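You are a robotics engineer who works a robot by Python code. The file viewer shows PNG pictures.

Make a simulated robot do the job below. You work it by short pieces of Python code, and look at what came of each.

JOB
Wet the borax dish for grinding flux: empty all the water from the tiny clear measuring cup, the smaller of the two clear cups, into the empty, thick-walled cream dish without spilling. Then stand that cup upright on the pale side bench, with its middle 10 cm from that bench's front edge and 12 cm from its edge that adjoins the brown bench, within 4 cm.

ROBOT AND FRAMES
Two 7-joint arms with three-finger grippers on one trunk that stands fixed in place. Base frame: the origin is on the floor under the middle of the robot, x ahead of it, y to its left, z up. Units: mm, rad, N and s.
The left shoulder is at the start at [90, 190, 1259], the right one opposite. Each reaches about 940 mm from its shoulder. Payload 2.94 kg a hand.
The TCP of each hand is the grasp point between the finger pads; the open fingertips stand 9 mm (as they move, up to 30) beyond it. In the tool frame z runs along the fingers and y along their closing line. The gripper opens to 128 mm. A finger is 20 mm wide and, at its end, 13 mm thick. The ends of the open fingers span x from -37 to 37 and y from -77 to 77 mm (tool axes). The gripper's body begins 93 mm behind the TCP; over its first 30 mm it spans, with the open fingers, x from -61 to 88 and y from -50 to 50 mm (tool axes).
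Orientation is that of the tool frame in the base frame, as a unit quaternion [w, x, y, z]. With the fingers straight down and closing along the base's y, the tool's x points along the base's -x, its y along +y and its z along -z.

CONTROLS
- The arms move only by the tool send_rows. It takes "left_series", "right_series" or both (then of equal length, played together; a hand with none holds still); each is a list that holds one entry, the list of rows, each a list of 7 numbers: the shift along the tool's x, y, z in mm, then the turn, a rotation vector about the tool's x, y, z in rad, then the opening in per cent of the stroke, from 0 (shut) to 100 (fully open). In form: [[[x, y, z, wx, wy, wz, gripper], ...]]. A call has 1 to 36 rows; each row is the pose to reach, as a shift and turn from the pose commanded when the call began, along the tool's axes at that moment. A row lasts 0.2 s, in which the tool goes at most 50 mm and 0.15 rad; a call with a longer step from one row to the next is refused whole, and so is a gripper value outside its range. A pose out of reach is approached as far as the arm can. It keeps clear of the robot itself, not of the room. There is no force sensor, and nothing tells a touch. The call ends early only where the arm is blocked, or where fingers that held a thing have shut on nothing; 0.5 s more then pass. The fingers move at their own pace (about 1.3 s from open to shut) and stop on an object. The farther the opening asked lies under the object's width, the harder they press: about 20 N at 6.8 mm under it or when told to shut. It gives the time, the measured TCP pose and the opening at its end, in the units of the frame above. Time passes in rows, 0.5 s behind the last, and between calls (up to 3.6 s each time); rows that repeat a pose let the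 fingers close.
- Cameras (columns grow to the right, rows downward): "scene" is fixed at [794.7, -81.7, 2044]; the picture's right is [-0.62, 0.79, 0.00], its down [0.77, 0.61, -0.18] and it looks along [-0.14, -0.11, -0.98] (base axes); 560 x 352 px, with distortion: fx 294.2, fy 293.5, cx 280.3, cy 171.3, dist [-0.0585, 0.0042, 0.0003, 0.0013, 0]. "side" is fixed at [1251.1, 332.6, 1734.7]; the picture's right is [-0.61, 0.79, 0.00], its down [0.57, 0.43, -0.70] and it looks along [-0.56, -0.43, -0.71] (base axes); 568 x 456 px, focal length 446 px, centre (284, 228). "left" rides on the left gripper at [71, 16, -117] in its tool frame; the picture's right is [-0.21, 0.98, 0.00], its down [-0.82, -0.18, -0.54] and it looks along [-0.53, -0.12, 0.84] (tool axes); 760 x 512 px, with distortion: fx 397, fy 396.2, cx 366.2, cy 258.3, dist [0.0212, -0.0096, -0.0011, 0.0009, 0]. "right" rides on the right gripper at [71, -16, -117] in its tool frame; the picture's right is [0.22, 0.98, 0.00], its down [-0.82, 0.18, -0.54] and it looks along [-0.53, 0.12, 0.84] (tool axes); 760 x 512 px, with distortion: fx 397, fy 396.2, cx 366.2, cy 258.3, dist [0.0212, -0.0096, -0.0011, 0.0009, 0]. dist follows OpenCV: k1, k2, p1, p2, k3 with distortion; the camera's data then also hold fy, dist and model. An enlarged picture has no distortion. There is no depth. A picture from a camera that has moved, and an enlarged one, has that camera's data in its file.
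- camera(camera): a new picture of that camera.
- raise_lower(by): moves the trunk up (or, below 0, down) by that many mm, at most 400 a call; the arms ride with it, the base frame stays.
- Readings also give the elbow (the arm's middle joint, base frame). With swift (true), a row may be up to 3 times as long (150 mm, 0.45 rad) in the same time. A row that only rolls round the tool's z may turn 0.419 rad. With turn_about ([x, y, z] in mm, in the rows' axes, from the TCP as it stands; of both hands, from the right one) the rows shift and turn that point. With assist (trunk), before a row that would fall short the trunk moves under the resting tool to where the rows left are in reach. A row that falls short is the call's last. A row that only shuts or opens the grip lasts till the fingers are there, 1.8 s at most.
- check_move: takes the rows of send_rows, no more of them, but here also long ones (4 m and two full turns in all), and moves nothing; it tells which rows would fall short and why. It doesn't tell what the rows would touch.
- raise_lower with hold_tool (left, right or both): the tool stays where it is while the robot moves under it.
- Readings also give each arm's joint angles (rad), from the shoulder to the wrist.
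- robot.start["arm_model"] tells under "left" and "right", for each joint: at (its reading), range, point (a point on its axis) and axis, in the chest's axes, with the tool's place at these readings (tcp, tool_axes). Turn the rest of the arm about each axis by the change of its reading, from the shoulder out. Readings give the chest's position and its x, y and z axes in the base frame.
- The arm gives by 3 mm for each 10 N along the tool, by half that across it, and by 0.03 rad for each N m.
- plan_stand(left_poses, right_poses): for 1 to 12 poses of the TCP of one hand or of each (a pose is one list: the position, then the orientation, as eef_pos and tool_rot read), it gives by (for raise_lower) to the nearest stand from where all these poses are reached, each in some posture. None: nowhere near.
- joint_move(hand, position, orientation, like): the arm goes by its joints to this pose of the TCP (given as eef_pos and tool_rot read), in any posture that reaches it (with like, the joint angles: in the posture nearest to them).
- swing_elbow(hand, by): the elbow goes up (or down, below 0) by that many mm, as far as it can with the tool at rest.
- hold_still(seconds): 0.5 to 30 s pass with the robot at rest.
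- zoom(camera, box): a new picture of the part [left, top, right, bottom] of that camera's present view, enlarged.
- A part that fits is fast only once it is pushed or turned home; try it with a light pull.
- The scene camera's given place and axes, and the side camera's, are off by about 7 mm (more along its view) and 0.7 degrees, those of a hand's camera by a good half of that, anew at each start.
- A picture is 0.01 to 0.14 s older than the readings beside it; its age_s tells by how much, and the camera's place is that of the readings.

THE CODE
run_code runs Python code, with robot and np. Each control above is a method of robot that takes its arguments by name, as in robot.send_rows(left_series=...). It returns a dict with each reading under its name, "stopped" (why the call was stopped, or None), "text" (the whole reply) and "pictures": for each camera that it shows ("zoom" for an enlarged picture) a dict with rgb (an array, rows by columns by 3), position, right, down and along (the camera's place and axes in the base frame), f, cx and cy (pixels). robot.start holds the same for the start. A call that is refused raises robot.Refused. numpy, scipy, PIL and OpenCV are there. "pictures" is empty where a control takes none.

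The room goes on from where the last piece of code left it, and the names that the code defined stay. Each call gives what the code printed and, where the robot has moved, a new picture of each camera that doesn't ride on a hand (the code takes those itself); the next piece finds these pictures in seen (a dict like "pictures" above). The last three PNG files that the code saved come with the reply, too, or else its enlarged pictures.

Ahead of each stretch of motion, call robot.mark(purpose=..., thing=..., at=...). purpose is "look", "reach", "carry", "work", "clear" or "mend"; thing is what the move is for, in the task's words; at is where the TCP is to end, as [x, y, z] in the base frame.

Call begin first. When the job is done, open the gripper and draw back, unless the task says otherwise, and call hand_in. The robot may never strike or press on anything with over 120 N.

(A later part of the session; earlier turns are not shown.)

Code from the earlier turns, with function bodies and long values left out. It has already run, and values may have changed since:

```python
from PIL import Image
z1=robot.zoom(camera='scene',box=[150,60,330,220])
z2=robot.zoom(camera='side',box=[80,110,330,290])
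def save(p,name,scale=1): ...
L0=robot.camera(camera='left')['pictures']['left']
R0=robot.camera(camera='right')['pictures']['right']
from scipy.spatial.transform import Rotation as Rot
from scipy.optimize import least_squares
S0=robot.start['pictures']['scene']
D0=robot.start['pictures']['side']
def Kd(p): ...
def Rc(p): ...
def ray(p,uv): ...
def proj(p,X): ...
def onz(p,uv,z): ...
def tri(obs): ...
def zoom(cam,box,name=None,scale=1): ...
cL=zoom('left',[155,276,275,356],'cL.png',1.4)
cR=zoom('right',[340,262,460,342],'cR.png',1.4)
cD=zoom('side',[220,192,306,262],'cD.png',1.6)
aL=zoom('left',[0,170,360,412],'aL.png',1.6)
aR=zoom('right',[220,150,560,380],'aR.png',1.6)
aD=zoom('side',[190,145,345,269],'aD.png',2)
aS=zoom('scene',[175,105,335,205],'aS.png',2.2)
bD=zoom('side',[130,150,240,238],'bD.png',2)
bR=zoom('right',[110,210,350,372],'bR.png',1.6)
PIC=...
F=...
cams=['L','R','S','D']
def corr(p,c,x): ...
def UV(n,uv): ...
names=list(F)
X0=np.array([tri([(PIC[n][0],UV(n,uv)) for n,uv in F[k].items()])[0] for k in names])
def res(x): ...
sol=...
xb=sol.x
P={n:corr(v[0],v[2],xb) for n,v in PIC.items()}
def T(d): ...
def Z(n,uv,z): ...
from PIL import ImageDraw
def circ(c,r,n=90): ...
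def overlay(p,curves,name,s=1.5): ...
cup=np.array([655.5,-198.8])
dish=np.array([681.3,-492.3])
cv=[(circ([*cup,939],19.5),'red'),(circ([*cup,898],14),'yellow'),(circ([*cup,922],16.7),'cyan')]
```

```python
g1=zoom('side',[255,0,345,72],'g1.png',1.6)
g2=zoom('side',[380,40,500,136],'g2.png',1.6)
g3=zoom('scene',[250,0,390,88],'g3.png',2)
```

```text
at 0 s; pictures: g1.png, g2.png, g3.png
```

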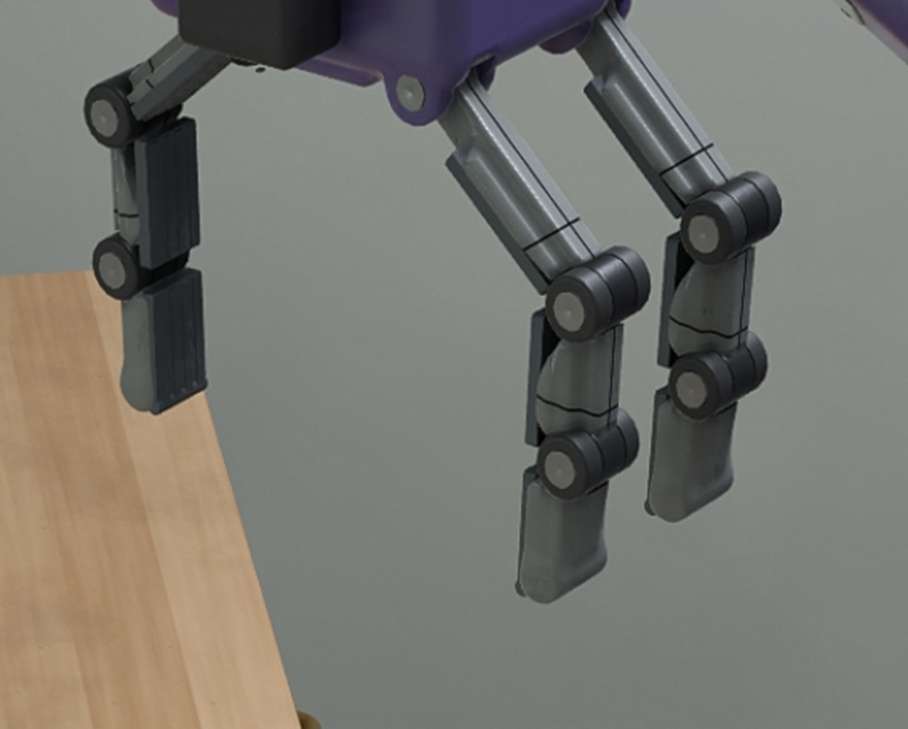

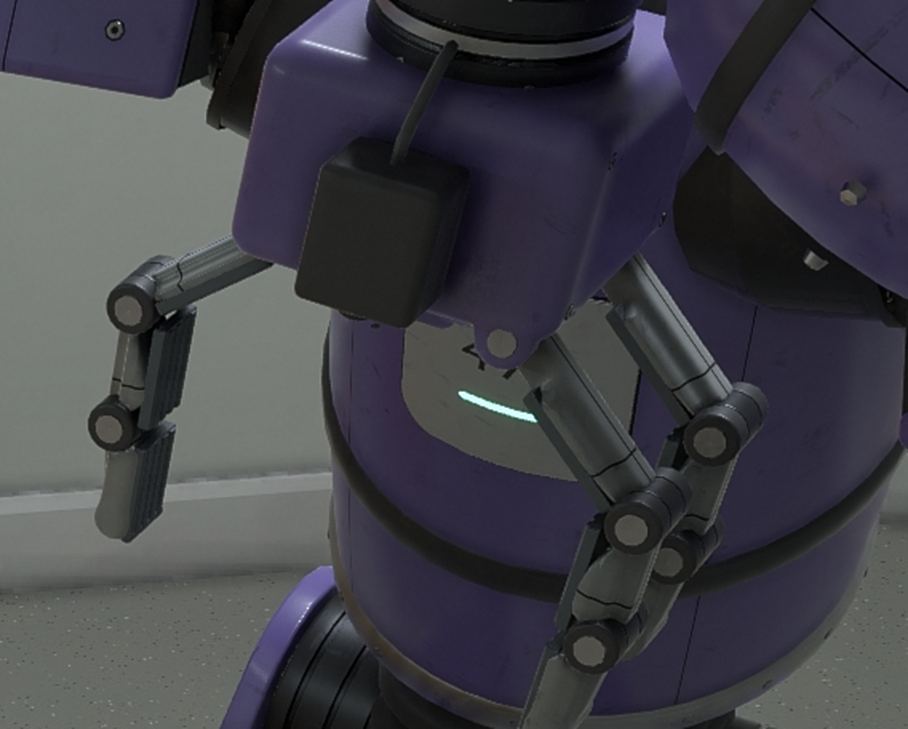

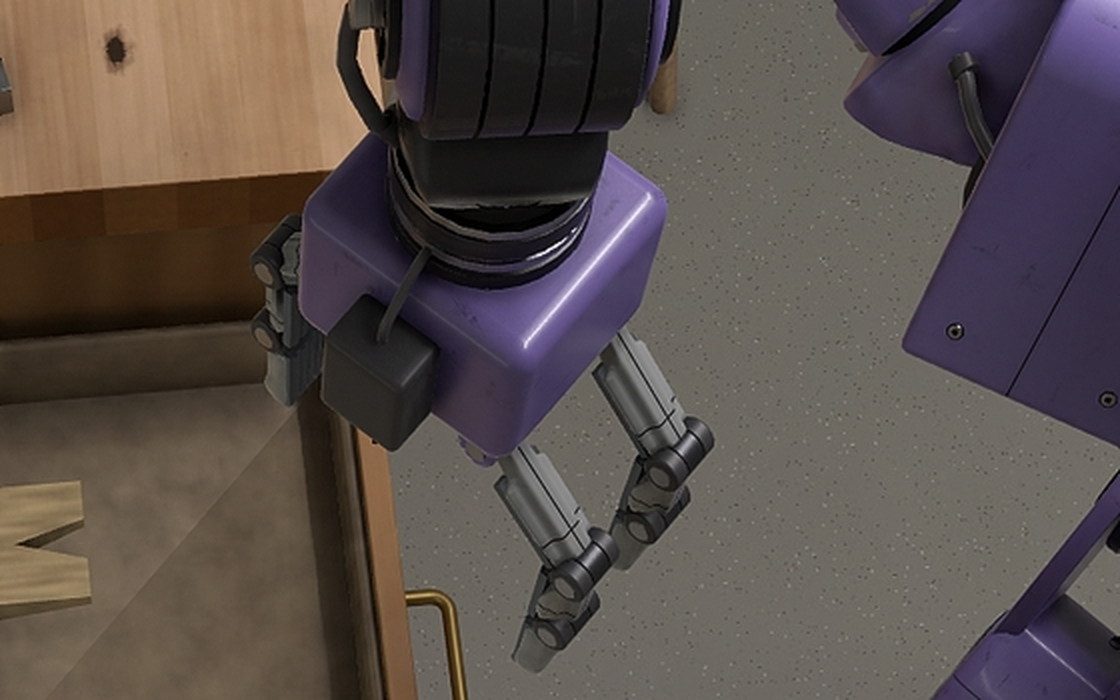

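```python
def toolcam(p,hand):
    q=dict(p)
    s=1 if hand=='left' else -1
    q['position']=np.array([71,16*s,-117.]); q['right']=np.array([-0.215*s,0.977,0]); q['down']=np.array([-0.821,-0.181*s,-0.541]); q['along']=np.array([-0.529,-0.115*s,0.841]); return q
def q2R(q): return Rot.from_quat([q[1],q[2],q[3],q[0]]).as_matrix()
def R2q(R): 
    q=Rot.from_matrix(R).as_quat(); return [q[3],q[0],q[1],q[2]]
def intool(p,r,hand):
    R=q2R(r[hand+'_tool_rot']); q=dict(p); q['position']=R.T@(np.array(p['position'])-r[hand+'_eef_pos'])
    for k in('right','down','along'): q[k]=R.T@np.array(p[k])
    return q
def ony(p,uv,y):
    o,v=ray(p,uv); return o+v*(y-o[1])/v[1]
tl=intool(L0,robot.start,'left'); tr=intool(R0,robot.start,'right')
print(tl['position'],tr['position'])
for nm,t,pts,y in [('L +x distal',tl,[(852,100),(850,192),(928,252),(945,128)],64),('L +x mid',tl,[(968,135),(950,273),(1100,366)],64),('L -x distal',tl,[(835,348),(832,415),(893,491),(903,430)],64),
  ('L thumb',tl,[(272,353),(308,420),(255,498),(205,432)],-64),('L thumb mid',tl,[(196,453),(243,515),(152,655),(80,592)],-64),
  ('R +x distal',tr,[(848,272),(810,342),(872,408),(920,330)],64),('R +x mid',tr,[(932,346),(882,430),(985,545),(1060,450)],64),('R -x distal',tr,[(752,455),(727,503),(762,580),(790,530)],64),('R -x mid',tr,[(800,548),(770,603),(826,716),(862,655)],64),
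  ('R thumb',tr,[(262,263),(265,340),(200,400),(188,316)],-64)]:
    print(nm,[ony(t,(np.array(u)+.5)/1.5-.5,y).round(1).tolist() for u in pts])
print('shelf corner',T({'S0':(160,315),'D0':(64,137)}))
print(robot.start['right_tool_rot'],robot.start['right_eef_pos'])
```

```text
[  69.168   16.238 -115.5  ] [  70.6  -16.1 -114.8]
L +x distal [[43.9, 64.0, -1.7], [28.4, 64.0, -3.1], [26.8, 64.0, -30.4], [44.2, 64.0, -30.4]]
L +x mid [[44.2, 64.0, -35.6], [25.9, 64.0, -36.3], [26.7, 64.0, -63.0]]
L -x distal [[-7.0, 64.0, 0.1], [-25.5, 64.0, -0.0], [-22.7, 64.0, -29.1], [-7.1, 64.0, -29.9]]
L thumb [[14.2, -64.0, 9.7], [-6.0, -64.0, 9.5], [-4.2, -64.0, -21.3], [14.9, -64.0, -22.7]]
L thumb mid [[13.6, -64.0, -27.5], [-3.8, -64.0, -26.7], [-2.6, -64.0, -58.6], [14.4, -64.0, -59.6]]
R +x distal [[33.5, 64.0, 19.3], [14.0, 64.0, 19.7], [16.1, 64.0, -12.7], [34.4, 64.0, -12.4]]
R +x mid [[33.6, 64.0, -17.4], [14.7, 64.0, -18.6], [16.5, 64.0, -50.3], [34.7, 64.0, -49.2]]
R -x distal [[-23.4, 64.0, 19.2], [-42.7, 64.0, 19.2], [-39.6, 64.0, -12.1], [-22.0, 64.0, -11.2]]
R -x mid [[-21.5, 64.0, -17.4], [-39.8, 64.0, -19.0], [-35.3, 64.0, -49.1], [-18.4, 64.0, -46.5]]
R thumb [[14.3, -64.0, 1.5], [-3.8, -64.0, 1.3], [-0.7, -64.0, -26.9], [16.5, -64.0, -27.5]]
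shelf corner (array([1063.508, -143.929, 1438.053]), [0.6, 0.6])
[0.0, 0.0, 1.0, 0.0] [374.6, -313.7, 1268.9]
at 0 s; pictures: none, as the robot has not moved
```

```python
AM=robot.start['arm_model']['right']
q0=np.array(AM['at']);PT=np.array(AM['point']);AX=np.array(AM['axis']);AX/=np.linalg.norm(AX,axis=1)[:,None]
RNG=np.array(AM['range']);TCP0=np.array(AM['tcp']);TA0=np.array(AM['tool_axes']).T
last=robot.start
def fk(q,r=None,pts=False):
    r=r or last
    C=np.array(r['chest axes']).T;c=np.array(r['chest position'])
    R=np.eye(3);t=np.zeros(3);J=[]
    for i in range(7):
        J.append(c+C@(R@PT[i]+t))
        Ri=Rot.from_rotvec(AX[i]*(q[i]-q0[i])).as_matrix()
        t=t+R@(PT[i]-Ri@PT[i]);R=R@Ri
    p=c+C@(R@TCP0+t);Rt=C@R@TA0
    return (p,Rt,np.array(J)) if pts else (p,Rt)
def ik(p,R,qs,w=1.0):
    def f(q):
        a,b=fk(q); return np.r_[a-p,300*Rot.from_matrix(b@R.T).as_rotvec(),w*(q-qs)]
    s=least_squares(f,np.clip(qs,RNG[:,0]+.051,RNG[:,1]-.051),bounds=(RNG[:,0]+.05,RNG[:,1]-.05),max_nfev=60)
    return s.x,np.linalg.norm(s.fun[:6])
def Rtool(az,el,flip=False):
    az,el=np.radians([az,el])
    z=np.array([np.cos(el)*np.cos(az),np.cos(el)*np.sin(az),-np.sin(el)])
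    y=np.array([-np.sin(az),np.cos(az),0])*(-1 if flip else 1)
    return np.c_[np.cross(y,z),y,z]
print(fk(q0,pts=True))
for flip in (False,True):
  for az,el in [(-45,90),(-45,60),(-45,45),(-45,30),(-25,50),(0,60),(45,60)]:
    q,e=ik(np.array([*cup,935]),Rtool(az,el,flip),q0)
    print(flip,az,el,q.round(2),round(e,1),fk(q,pts=True)[2][3].round())
```

```text
(array([ 372.875, -314.326, 1268.456]), array([[-1.   , -0.001,  0.   ],
       [-0.001,  1.   , -0.   ],
       [-0.   , -0.   , -1.   ]]), array([[  58.841, -125.996, 1240.966],
       [  74.659, -197.292, 1240.149],
       [  80.809, -295.891, 1286.491],
       [ 121.174, -517.48 , 1409.782],
       [ 210.986, -466.66 , 1453.484],
       [ 372.763, -314.323, 1506.452],
       [ 372.797, -314.324, 1451.51 ]]))
False -45 90 [ 1.34  0.87 -0.69  1.4   1.17 -1.75  1.45] 0.0 [ 375. -380. 1127.]
False -45 60 [ 1.27  0.84 -0.79  1.72  0.63 -1.82  1.66] 0.0 [ 363. -377. 1098.]
False -45 45 [ 1.24  0.8  -0.89  1.78  0.33 -1.87  1.72] 0.0 [ 360. -367. 1081.]
False -45 30 [-1.1   2.52  1.16  2.03  0.62 -1.31  2.28] 131.0 [ 319. -428. 1330.]
False -25 50 [ 1.12  0.9  -0.74  1.9   0.42 -1.64  1.4 ] 0.0 [ 326. -409. 1076.]
False 0 60 [ 1.07  1.   -0.62  1.87  0.77 -1.42  0.89] 0.0 [ 306. -441. 1094.]
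False 45 60 [-1.1   2.52  1.09  1.58  2.03 -0.44 -0.29] 9.1 [ 318. -429. 1328.]
True -45 90 [ 1.41  0.94 -0.85  1.4   1.28 -1.65 -1.66] 0.0 [ 378. -391. 1155.]
True -45 60 [ 1.48  0.97 -1.13  1.72  0.85 -1.65 -1.29] 0.0 [ 382. -393. 1172.]
True -45 45 [ 1.54  0.94 -1.32  1.79  0.62 -1.72 -1.13] 0.0 [ 393. -377. 1176.]
True -45 30 [-1.1   2.52  1.16  2.03  0.62 -1.31 -0.86] 131.0 [ 319. -428. 1330.]
True -25 50 [ 1.41  1.07 -1.17  1.91  0.61 -1.48 -1.47] 0.0 [ 356. -426. 1170.]
True 0 60 [-1.1   2.52  1.17  1.8   1.1  -0.71 -1.83] 27.4 [ 319. -428. 1330.]
True 45 60 [ 2.12  1.26 -2.18  1.71  1.96 -0.36  2.95] 0.1 [ 349. -430. 1348.]
at 0 s; pictures: none, as the robot has not moved
```

```python
from scipy.spatial.transform import Slerp
cmd={'p':np.array(robot.start['right_eef_pos'],float),'R':q2R(robot.start['right_tool_rot']),'g':100.}
def rows_of(poses):
    out=[]
    for p,R,g in poses:
        out.append([*map(float,cmd['R'].T@(p-cmd['p'])),*map(float,Rot.from_matrix(cmd['R'].T@R).as_rotvec()),float(g)])
    return out
def sm(t): return t*t*(3-2*t)
def line(p1,R1,g1,n,p0=None,R0_=None,g0=None,ease=sm):
    p0=cmd['p'] if p0 is None else p0;Ra=cmd['R'] if R0_ is None else R0_;g0=cmd['g'] if g0 is None else g0
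    rv=Rot.from_matrix(R1@Ra.T).as_rotvec()
    return [(p0+(np.array(p1)-p0)*ease(i/n),Rot.from_rotvec(rv*ease(i/n)).as_matrix()@Ra,g0+(g1-g0)*min(1,i/n*1.3)) for i in range(1,n+1)]
def check(poses):
    print(robot.check_move(right_series=[rows_of(poses)])['text'])
def go(poses,**k):
    global last
    r=robot.send_rows(right_series=[rows_of(poses)],**k); last=r
    print(r['text'])
    p,R,g=poses[-1]
    print('stopped',r['stopped'],'err',np.array(r['right_eef_pos'])-p,Rot.from_matrix(q2R(r['right_tool_rot'])@R.T).as_rotvec())
    cmd.update(p=np.array(p),R=R,g=g)
    return r
W1=line([580,-185,1105],Rtool(-35,76),42,13)
check(W1)
```

```text
every row is in reach
at 0 s; pictures: scene, side
```

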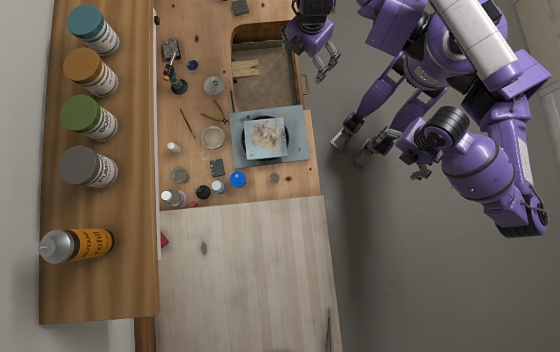

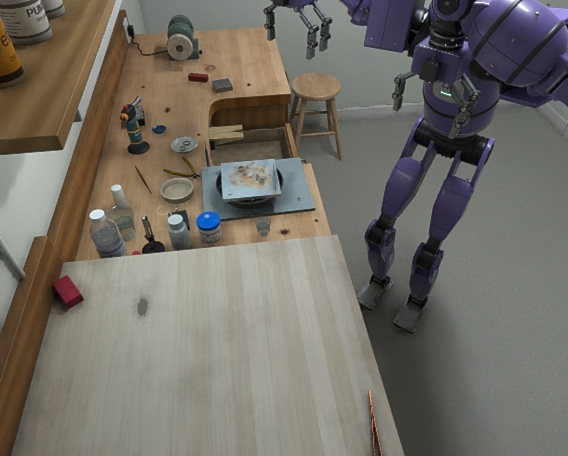

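```python
fa=zoom('right',[40,140,260,290]);fb=zoom('right',[440,160,760,490])
robot.mark(purpose='reach',thing='tiny clear measuring cup',at=[580,-185,1105])
r1=go(W1)
R1=robot.camera(camera='right')['pictures']['right'];save(R1,'R1.png',1.5)
uv=proj(P['D0'],cmd['p'])[0];print(uv)
h1=zoom('side',[int(uv[0]-60),int(uv[1]-66),int(uv[0]+60),int(uv[1]+30)],'h1.png',2)
uv=proj(P['S0'],cmd['p'])[0]
h2=zoom('scene',[int(uv[0]-60),int(uv[1]-45),int(uv[0]+60),int(uv[1]+30)],'h2.png',2)
```

```text
clock: 3.1
left_eef_pos: [406.9, 67.4, 1222.2]
left_tool_rot: [0.0, -0.001, 1.0, 0.0]
left_width: 127.9
left_joint angles: [1.948, 1.063, -0.796, 2.128, -1.136, 1.929, -1.518]
left_elbow: [396.1, 379.0, 1328.3]
right_eef_pos: [579.9, -185.7, 1104.2]
right_tool_rot: [0.114, 0.297, 0.947, -0.036]
right_width: 53.7
right_joint angles: [-0.696, 2.56, 1.183, 1.766, 1.78, -1.281, 1.587]
right_elbow: [310.2, -393.1, 1416.6]
right joints allow a turn about the tool's z of: [1.396, -4.538]
trunk travel left (down, up): [-455.0, 92.0]
chest position: [40.5, -0.6, 1249.1]
chest axes: [[0.9158, 0.0001, -0.4016], [0.0, 1.0, 0.0002], [0.4016, -0.0001, 0.9158]]
stopped None err [-0.1 -0.7 -0.8] [0.002 0.004 0.003]
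[284.952 156.296]
at 3 s; pictures: scene, side, R1.png, h1.png, h2.png
```

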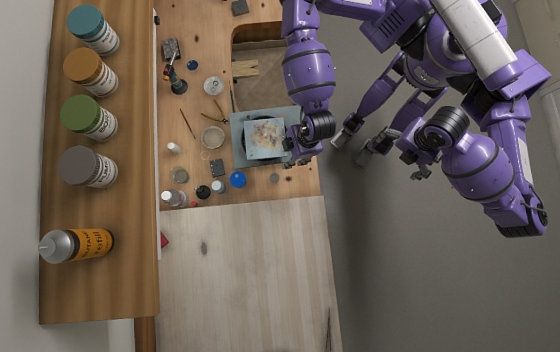

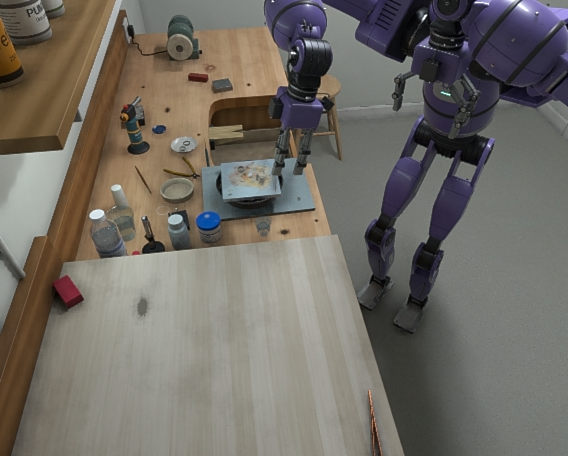

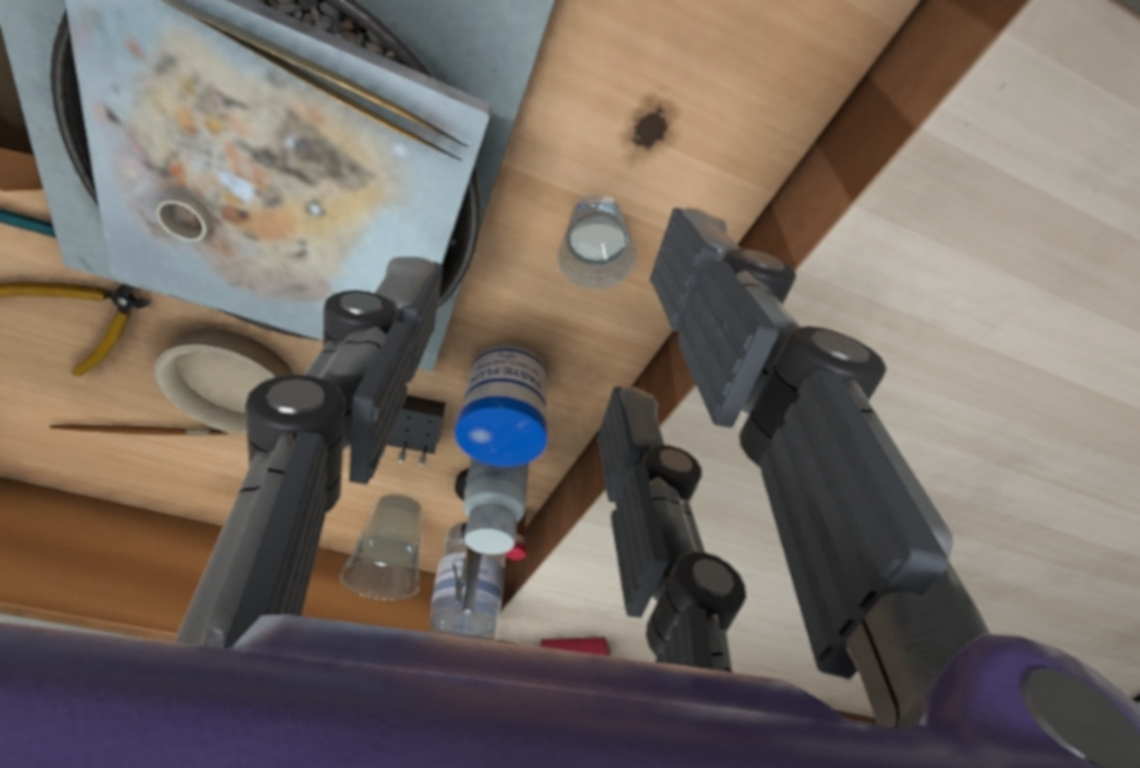

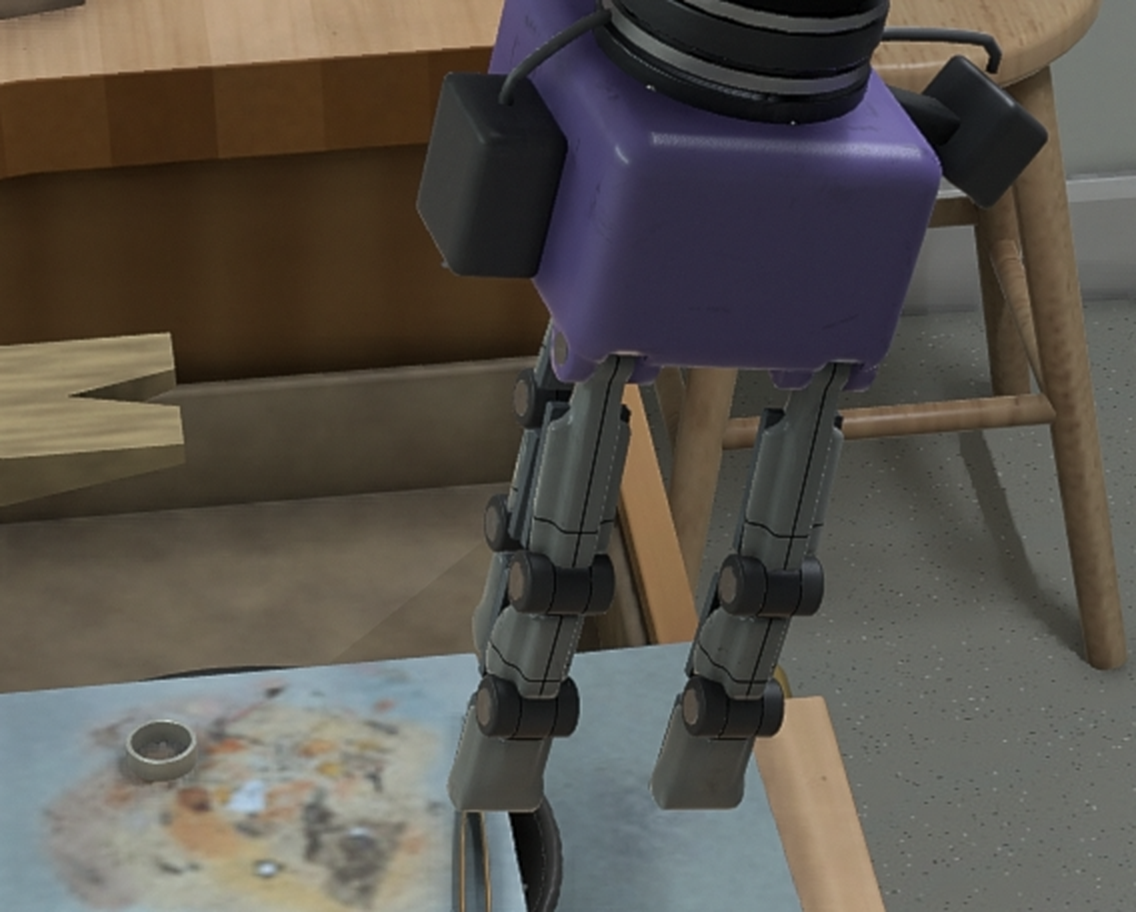

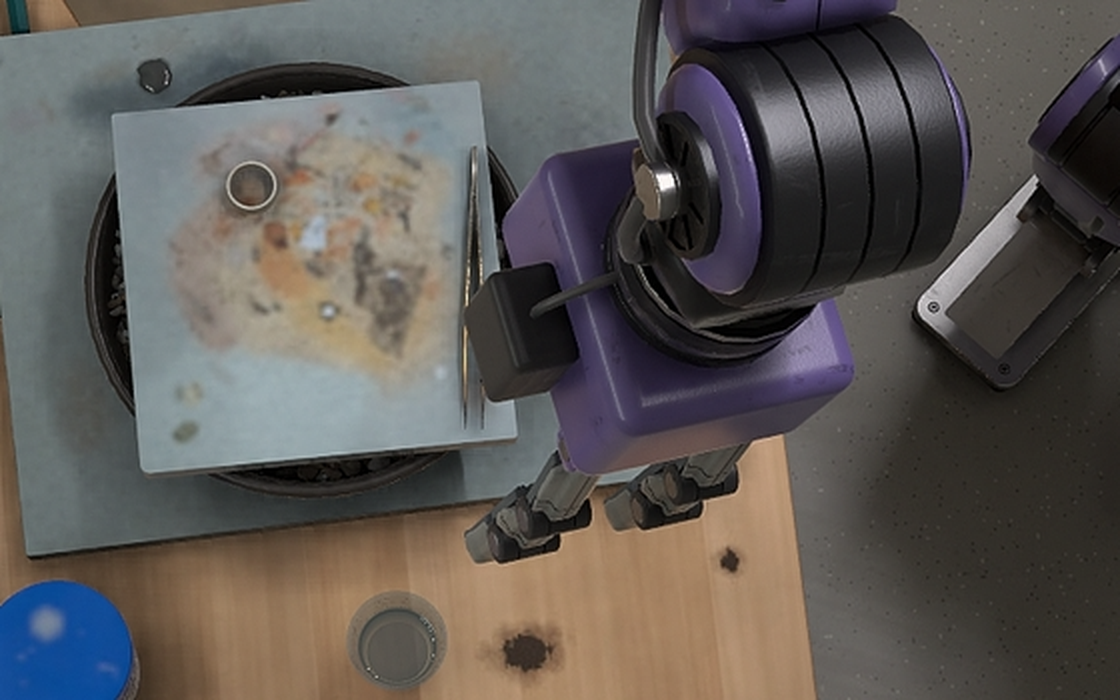

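```python
f1=zoom('right',[200,110,600,440],'f1.png',1.7)
f2=zoom('right',[70,20,480,296],'f2.png',1.7)
uv=proj(P['L0'],cmd['p'])[0];print(uv)
L1=robot.camera(camera='left')['pictures']['left'];save(L1,'L1.png',1.5)
```

```text
[130.149 389.079]
at 3 s; pictures: f1.png, f2.png, L1.png
```

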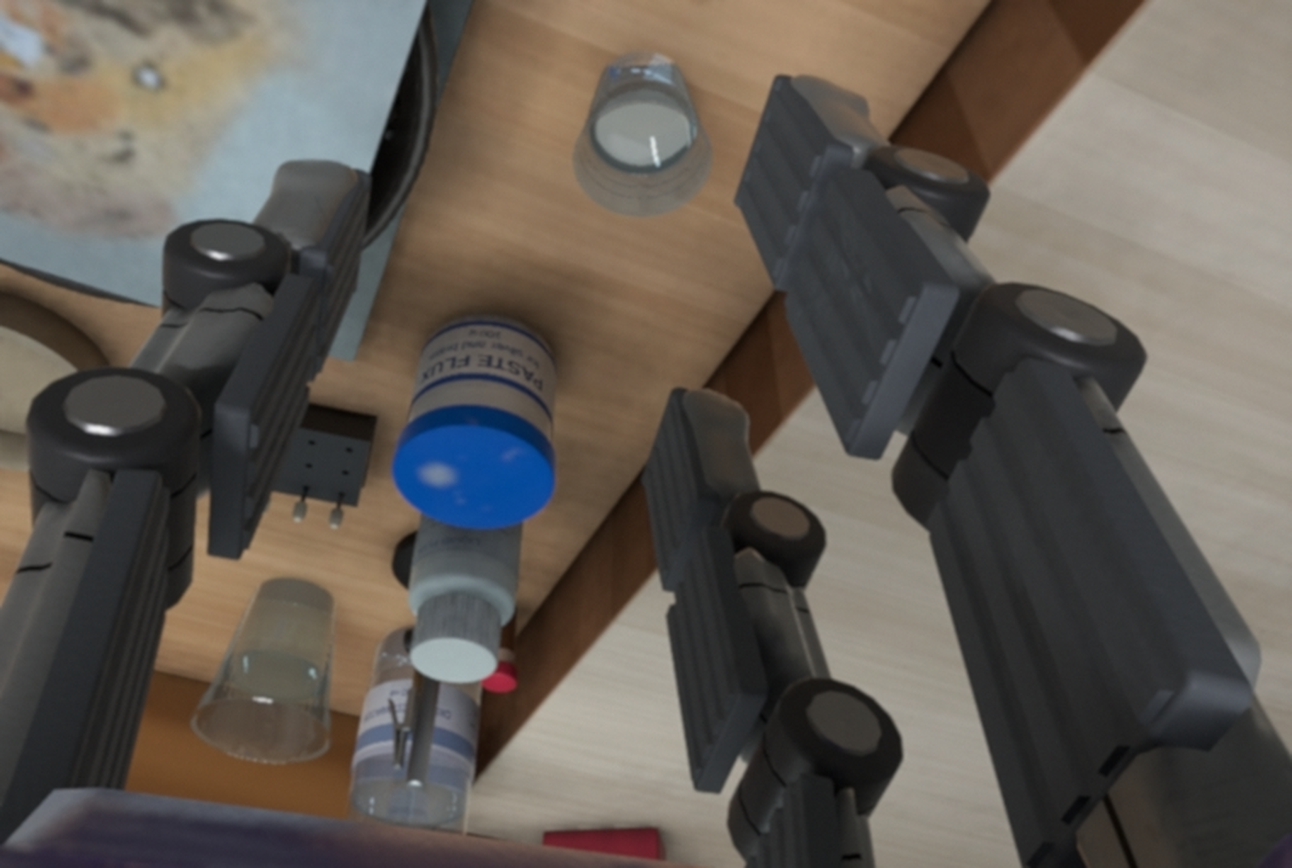

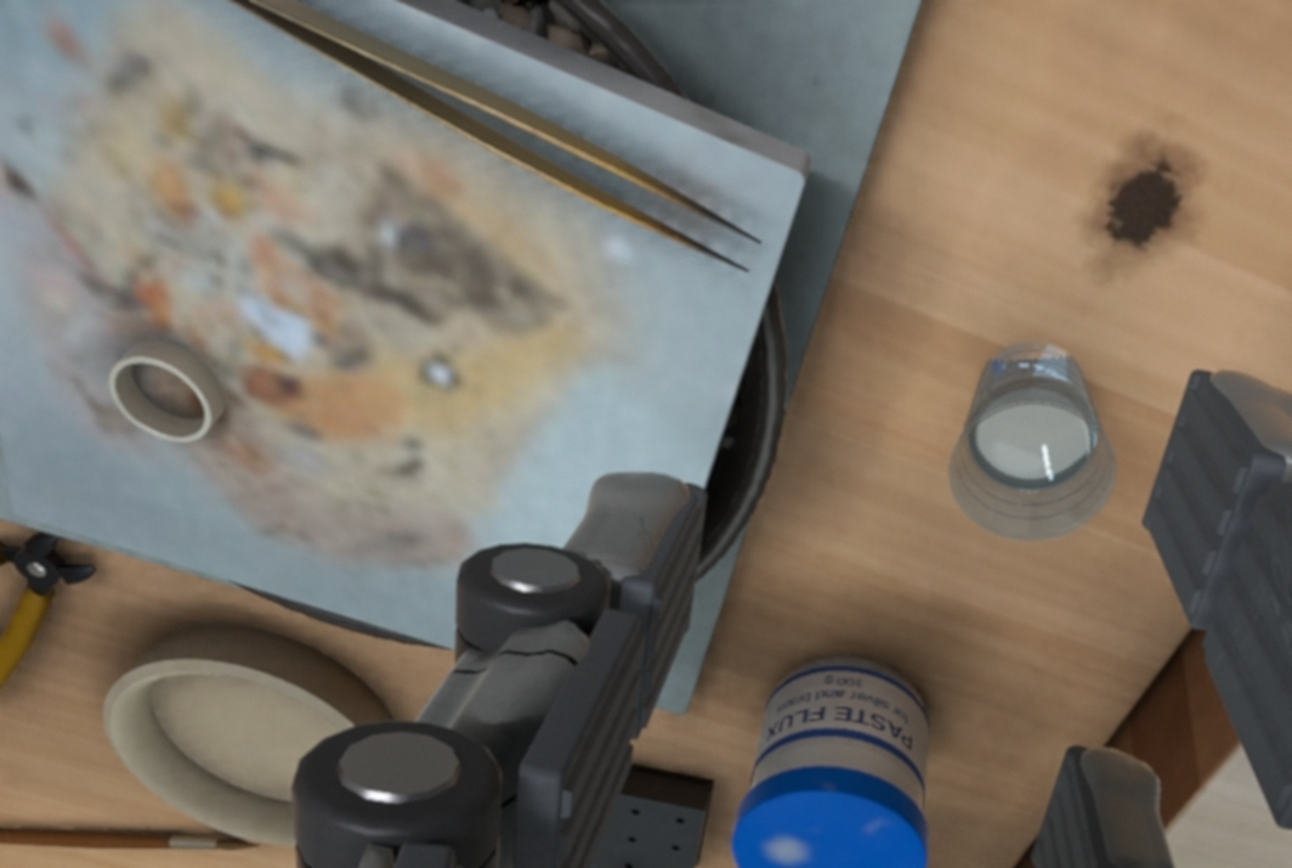

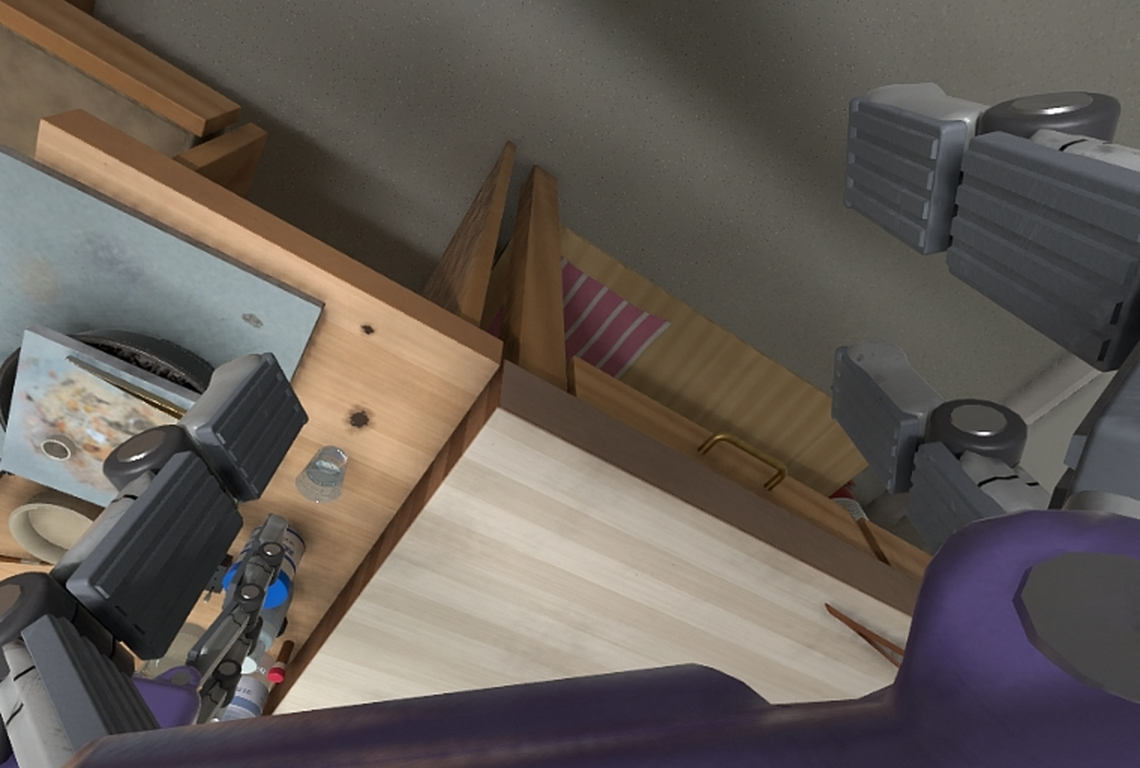

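```python
PIC.update({'f1':(f1,1.7,'R'),'f2':(f2,1.7,'R'),'h1':(h1,2,'D'),'h2':(h2,2,'S'),'g1':(g1,1.6,'D'),'g2':(g2,1.6,'D'),'g3':(g3,2,'S'),'R1':(R1,1.5,'R'),'L1':(L1,1.5,'L')})
F['knot']['f2']=(1144,205);F['ring']['f2']=(162,398);F['boardFL']['f2']=(804,175);F['pivot']['f2']=(36,569);F['lidspot']['f1']=(435,474);F['cuprim']['f2']=(1032,472)
F['bead']={'f2':(440,372),'aR':(427,380),'aD':(456,270),'aS':(711,289)}
def corr(p,c,x):
    i=cams.index(c); q=dict(p); M=Rc(p).T; dR=Rot.from_rotvec(M@x[6*i+3:6*i+6]).as_matrix()
    q['position']=np.array(p['position'])+M@x[6*i:6*i+3]
    for k in('right','down','along'): q[k]=dR@np.array(p[k])
    return q
st=robot.start
# (pic,reading,hand,state,finger(0 thumb,+1,-1),joint,side,uv)
FO=[('f1',r1,'right',1,0,'d',1,(228,241)),('f1',r1,'right',1,0,'m',1,(114,404)),('f1',r1,'right',1,1,'d',1,(930,167)),('f1',r1,'right',1,1,'m',1,(1066,317)),('f1',r1,'right',1,-1,'d',1,(778,517)),('f1',r1,'right',1,-1,'m',1,(843,721)),
('h1',r1,'right',1,0,'d',-1,(491,522)),('h1',r1,'right',1,0,'m',-1,(521,398)),('h1',r1,'right',1,-1,'d',-1,(485,708)),('h1',r1,'right',1,-1,'m',-1,(518,583)),('h1',r1,'right',1,1,'d',-1,(690,708)),('h1',r1,'right',1,1,'m',-1,(728,584)),
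('R0',st,'right',0,0,'d',1,(113,309)),('R0',st,'right',0,1,'d',1,(987,343)),('R0',st,'right',0,-1,'d',1,(845,547)),
('g1',st,'right',0,0,'d',-1,(113,268)),('g1',st,'right',0,0,'m',-1,(104,116)),('g1',st,'right',0,-1,'d',-1,(559,469)),('g1',st,'right',0,-1,'m',-1,(568,312)),('g1',st,'right',0,1,'d',-1,(691,390)),('g1',st,'right',0,1,'m',-1,(703,234)),
('L0',st,'left',0,0,'d',1,(142,446)),('L0',st,'left',0,1,'d',1,(1052,105)),('L0',st,'left',0,-1,'d',1,(978,420)),
('g2',st,'left',0,0,'d',-1,(107,427)),('g2',st,'left',0,0,'m',-1,(127,307)),('g2',st,'left',0,-1,'d',-1,(588,650)),('g2',st,'left',0,-1,'m',-1,(630,528)),('g2',st,'left',0,1,'d',-1,(670,562)),('g2',st,'left',0,1,'m',-1,(709,440))]
TO=[('R0',st,'right',64,u) for u in [(848,272),(810,342),(752,455),(727,503)]]+[('R0',st,'right',-64,u) for u in [(262,263),(265,340)]]+[('L0',st,'left',64,u) for u in [(851,100),(848,200),(835,348),(832,415)]]+[('L0',st,'left',-64,u) for u in [(272,353),(308,420)]]
names=list(F)
X0=np.array([tri([(PIC[n][0],UV(n,uv)) for n,uv in F[k].items()])[0] for k in names])
fp0=np.array([11, 27,72,-24,27,72,-60, 22,35,-4,23,35,-40.])
def res(x):
    r=[]
    P={n:corr(v[0],v[2],x) for n,v in PIC.items()}
    fp=x[24:37];X=x[37:].reshape(-1,3)
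    def add(n,uv,Xk,s):
        o,v=ray(P[n],UV(n,uv)); d=Xk-o; r.extend((d-v*(v@d))/s)
    for k,Xk in zip(names,X):
        for n,uv in F[k].items(): add(n,uv,Xk,.7)
    for n,rd,h,s,fi,j,side,uv in FO:
        a=fp[1+6*s+(3 if j=='m' else 0):][:3]
        Xt=np.array([fi*a[0]+side*fp[0],a[1]*(1 if fi else -1),a[2]])
        add(n,uv,np.array(rd[h+'_eef_pos'])+q2R(rd[h+'_tool_rot'])@Xt,.7)
    for n,rd,h,y,uv in TO:
        r.append((ony(intool(P[n],rd,h),UV(n,uv),y)[2]-9)/1.5)
    for i,c in enumerate(cams):
        s=(3,0.006) if c in 'LR' else (6,0.01)
        r+=list(x[6*i:6*i+3]/s[0])+list(x[6*i+3:6*i+6]/s[1])
    g=lambda k:X[names.index(k)][2]
    for grp in (['knot','knot2','wring','benchFR'],['boardFR','boardBR','boardBL','boardFL','spot'],['stain','matFL','matFR','matBR']):
        zz=np.array([g(k) for k in grp]); r+=list((zz-zz.mean())/0.5)
    return np.array(r)
sol=least_squares(res,np.r_[np.zeros(24),fp0,X0.ravel()],x_scale=np.r_[np.tile([1,1,1,.002,.002,.002],4),np.ones(13+X0.size)],loss='soft_l1',max_nfev=25)
xb=sol.x
print(xb[:24].reshape(4,6));print(xb[24],xb[25:37].reshape(4,3),np.abs(sol.fun).max(),sol.fun.std())
P={n:corr(v[0],v[2],xb) for n,v in PIC.items()}
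for k in names: print(k,*T(F[k]))
t=intool(P['f1'],r1,'right');print(t['position'],intool(P['R0'],st,'right')['position'])
for nm,pts,y in [('+x',[(778,77),(736,202),(775,288),(824,160),(922,290),(848,452)],26.85),('-x',[(673,391),(643,478),(665,588),(697,788)],26.85),('thumb',[(371,175),(358,285),(250,545)],-26.85)]:
    print(nm,[ony(t,UV('f1',u),y).round(1).tolist() for u in pts])
```

```text
[[ -1.72    1.431   6.398  -0.015   0.004  -0.001]
 [  2.908   2.428  -2.493   0.      0.006   0.003]
 [  3.827  -0.099  12.108   0.002   0.011  -0.021]
 [ -2.641  -0.61  -10.823  -0.008  -0.004   0.005]]
10.460738110584336 [[ 27.105  76.841 -22.436]
 [ 27.076  77.611 -58.541]
 [ 26.979  40.193  -2.553]
 [ 27.062  41.054 -38.897]] 2.9123080200245766 0.46423971665344055
knot [ 623.486 -154.477  898.055] [0.4, 0.3, 0.0, 0.2, 0.5]
knot2 [ 537.818 -112.433  898.165] [0.1, 0.1, 0.1, 0.1]
stain [ 506.701 -193.341  909.045] [0.2, 0.3, 0.3, 0.5]
matFL [ 509.014 -136.678  907.964] [0.3, 1.0, 0.7, 0.2]
palecorner [597.247 -12.73  956.952] [0.2, 0.1, 0.1, 0.2]
boardFR [ 459.934 -315.791  962.292] [0.2, 0.2, 0.3, 0.2]
boardBR [ 567.355 -422.328  962.508] [0.4, 0.1, 0.5, 0.3, 0.2]
boardBL [ 673.715 -315.423  962.239] [0.1, 0.4, 0.8, 0.6, 0.2]
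boardFL [ 567.103 -208.793  962.375] [0.7, 0.4, 0.3, 0.1]
ring [ 555.601 -357.159  969.514] [0.3, 0.2, 0.4, 0.3, 0.3, 0.1]
lidspot [ 744.309 -305.262  962.512] [0.3, 0.3, 0.2, 0.4, 0.1, 0.3, 0.5]
pivot [ 603.412 -502.782  904.959] [0.2, 0.4, 0.1, 0.1, 0.1]
brushtip [ 735.279 -542.023  902.422] [0.3, 0.1, 0.4]
wring [ 758.544 -469.879  898.251] [0.1, 0.1, 0.1]
spot [ 649.98  -313.024  962.825] [0.2, 0.3, 0.1, 0.3, 0.2]
cuprim [ 659.03  -195.611  939.097] [0.1, 0.1, 0.2, 0.4, 0.2]
dishrim [ 685.158 -488.454  916.537] [0.6, 0.4, 0.3]
matFR [ 351.11  -302.96   907.143] [0.4, 0.1, 0.4]
matBR [ 568.497 -507.393  907.565] [0.9, 1.0, 1.8]
benchFR [ 343.695 -266.433  896.974] [0.7, 0.6, 0.6, 0.7]
bead [ 575.081 -300.429  962.956] [0.3, 0.2, 0.1, 0.3]
[  71.688  -12.335 -120.181] [  70.553  -13.104 -118.204]
+x [[38.2, 26.8, 23.5], [19.4, 26.8, 23.8], [20.5, 26.8, -5.9], [37.3, 26.8, -6.4], [38.9, 26.9, -41.5], [21.6, 26.8, -41.4]]
-x [[-14.5, 26.8, 24.0], [-33.4, 26.8, 24.8], [-29.8, 26.8, -6.2], [-28.1, 26.8, -41.8]]
thumb [[8.0, -26.8, 33.9], [-12.5, -26.8, 36.1], [-1.9, -26.8, -41.0]]
at 3 s; pictures: none, as the robot has not moved
```

```python
cup=np.array([659.0,-195.6]); zb=898.1; dish=np.array([684.6,-489.0])
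def zc(cam,X,half,name=None,s=1.5,key=None):
    c={'left':'L','right':'R','scene':'S','side':'D'}[cam]
    p=corr(robot.camera(camera=cam)['pictures'][cam],c,xb); H,W=p['rgb'].shape[:2]
    u,v=proj(p,X)[0]; hh=half*H/W
    u=np.clip(u,half,W-half);v=np.clip(v,hh,H-hh)
    z=zoom(cam,[int(u-half),int(v-hh),int(u+half),int(v+hh)],name,s)
    key=key or name[:-4]; PIC[key]=(z,s,c); P[key]=corr(z,c,xb); return P[key]
k1=zc('left',[*cup,920],36,'k1.png',1.5)
k2=zc('left',cmd['p']+cmd['R']@[20,30,12],45,'k2.png',1.5)
k3=zc('right',cmd['p']+cmd['R']@[27,27,10],75,'k3.png',1.5)
overlay(k1,[(circ([*cup,939.1],20.4,60),'red'),(circ([*cup,zb],13.6,60),'yellow')],'k1.png',1.5)
```

```text
at 3 s; pictures: k2.png, k3.png, k1.png
```

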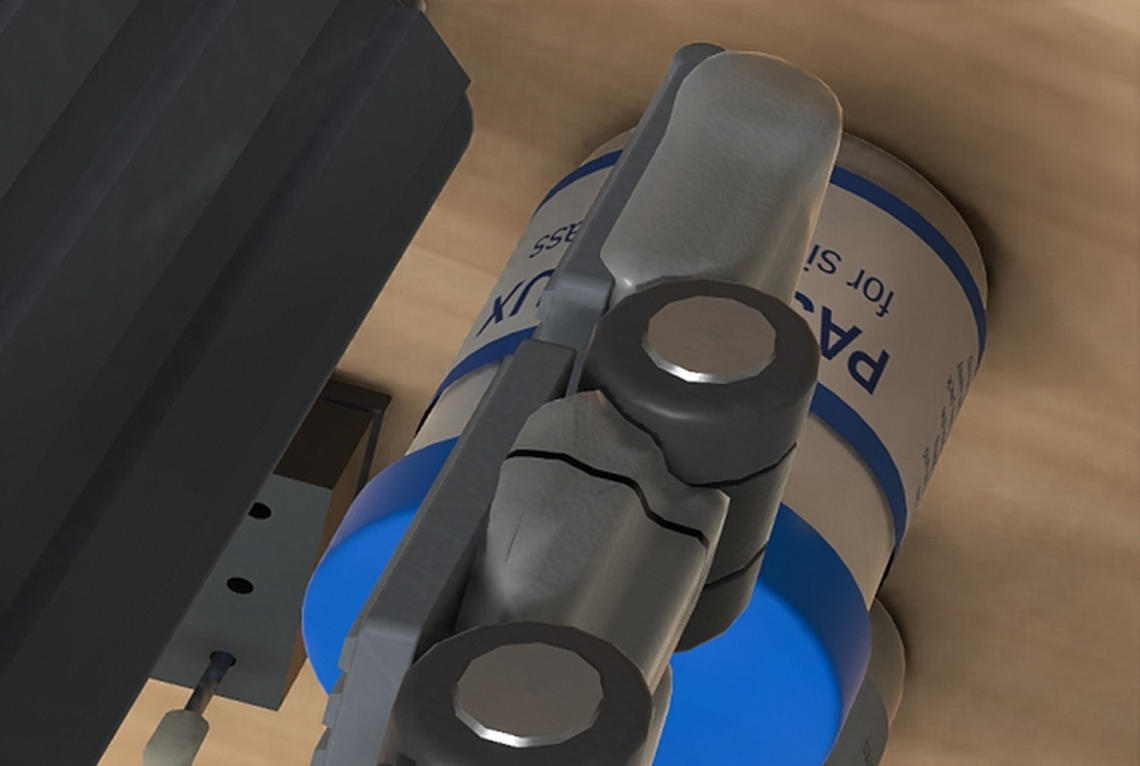

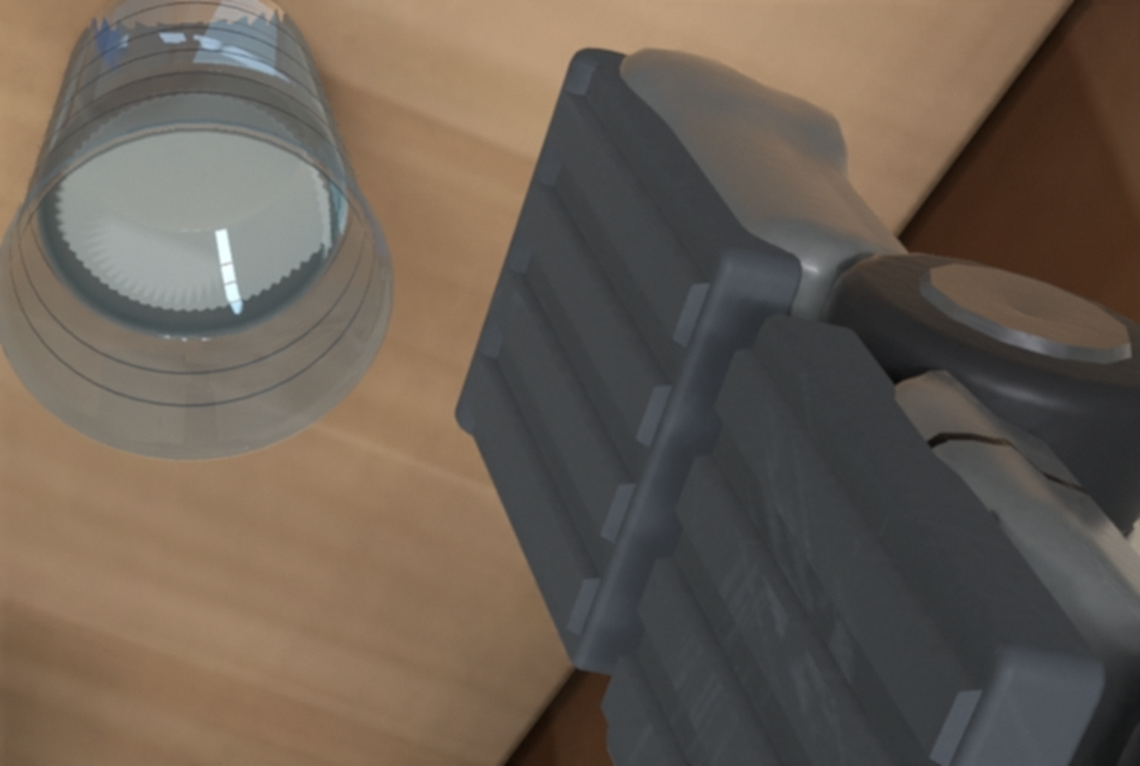

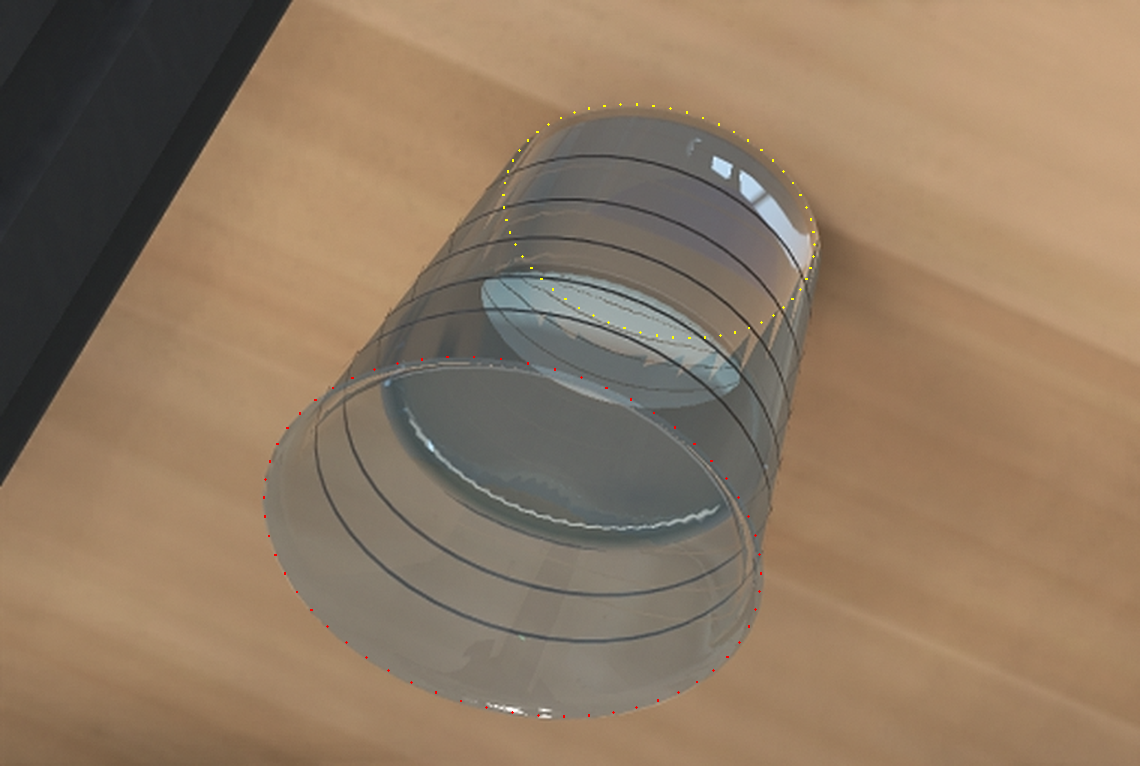

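```python
Hc,rt,rb=41.,20.4,13.8
hh,tt=np.meshgrid(np.linspace(0,Hc,165),np.linspace(0,2*np.pi,1440,endpoint=False))
rr=rb+(rt-rb)*hh/Hc
CS=np.c_[(rr*np.cos(tt)).ravel(),(rr*np.sin(tt)).ravel(),hh.ravel()]
def Rg_of(beta,gam): return Rot.from_rotvec([np.radians(gam),0,0]).as_matrix()@Rtool(0,90-beta)
def contacts(pg,Rg,half=17,tip=30):
    Q=(CS-pg)@Rg; out=[]
    for m,sg in (((Q[:,0]>half)&(Q[:,0]<37),1),((Q[:,0]<-half)&(Q[:,0]>-37),1),(abs(Q[:,0])<10,-1)):
        m=m&(Q[:,2]<tip)
        if not m.any(): out.append((-50.,None,None));continue
        i=np.flatnonzero(m)[np.argmax(sg*Q[m,1])]; out.append((Q[i,1],CS[i],Q[i]))
    return out
def fing_corners(w,tip=30):
    return np.array([[x,y,tip] for x in(-37,-17,17,37) for y in(w/2,w/2+13)]+[[x,-y,tip] for x in(-10,10) for y in(w/2,w/2+13)])
def solve(beta,gam,clear,half=17):
    Rg=Rg_of(beta,gam);pg=np.array([-8,0,48.]);w=33
    for it in range(14):
        c=contacts(pg,Rg,half)
        pg=pg+Rg[:,0]*np.clip((c[0][0]-c[1][0])*.3,-2,2)
        yf=max(c[0][0],c[1][0]);w=yf-c[2][0];pg=pg+Rg[:,1]*(yf+c[2][0])/2
        low=(fing_corners(w)@Rg.T+pg)[:,2].min(); pg=pg+Rg[:,2]*(clear-low)/Rg[2,2]
    return pg,Rg,w,contacts(pg,Rg,half)
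for beta,gam,cl in [(0,0,12),(20,0,5),(25,0,5),(30,0,5),(20,9,5),(25,9,5),(30,9,5),(30,9,3),(33,9,4),(30,6,4),(30,9,8)]:
    pg,Rg,w,c=solve(beta,gam,cl)
    print(beta,gam,cl,'tcp',pg.round(1),'w',round(w,1),'back',c[0][1].round(1),'front',c[1][1].round(1),'z',c[1][2][2].round(1),'thumb',c[2][1].round(1),c[2][2].round(1))
```

```text
0 0 12 tcp [ 0.  -4.6 42. ] w 31.7 back [-17.   11.3  41. ] front [17.  11.3 41. ] z 1.0 thumb [ -0.  -20.4  41. ] [  0.  -15.8   1. ]
20 0 5 tcp [-3.7 -4.  45.8] w 32.9 back [-9.5 12.5 12. ] front [16.1 12.5 41. ] z 11.4 thumb [ -0.  -20.4  41. ] [ -1.9 -16.4   5.8]
25 0 5 tcp [-6.4 -3.6 47.8] w 33.5 back [-9.1 13.1 13.5] front [15.6 13.1 41. ] z 15.5 thumb [ -0.  -20.4  41. ] [ -2.9 -16.8   8.9]
30 0 5 tcp [-9.3 -3.5 49.5] w 33.9 back [-9.  13.5 15. ] front [15.3 13.5 41. ] z 19.6 thumb [ -0.  -20.4  41. ] [ -3.8 -16.9  12. ]
20 9 5 tcp [-2.  -5.5 43. ] w 30.1 back [-13.2  12.3  26.8] front [17.7 10.1 41. ] z 10.9 thumb [ -0.  -20.4  41. ] [ -2.  -15.1   0.3]
25 9 5 tcp [-4.2 -5.6 44.9] w 30.4 back [-10.4  13.6  20.8] front [17.5 10.4 41. ] z 15.0 thumb [ -0.  -20.4  41. ] [ -3.2 -15.2   3.2]
30 9 5 tcp [-6.9 -5.7 46.5] w 30.8 back [-8.5 14.4 18. ] front [17.4 10.7 41. ] z 19.1 thumb [ -0.  -20.4  41. ] [ -4.4 -15.4   6.2]
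30 9 3 tcp [-5.8 -5.4 44.5] w 30.8 back [-8.5 14.4 18. ] front [17.4 10.7 41. ] z 16.8 thumb [ -0.  -20.4  41. ] [ -4.4 -15.4   3.9]
33 9 4 tcp [-8.2 -5.6 46.3] w 30.9 back [-7.7 14.7 17.2] front [17.3 10.9 41. ] z 20.4 thumb [ -0.  -20.4  41. ] [ -5.2 -15.5   6.9]
30 6 4 tcp [-7.1 -4.9 46.6] w 31.9 back [-7.2 14.4 14.5] front [16.8 11.6 41. ] z 18.2 thumb [ -0.  -20.4  41. ] [ -4.2 -16.    6.9]
30 9 8 tcp [-8.7 -6.2 49.5] w 30.8 back [-8.5 14.4 18. ] front [17.4 10.7 41. ] z 22.6 thumb [ -0.  -20.4  41. ] [ -4.4 -15.4   9.7]
at 3 s; pictures: none, as the robot has not moved
```

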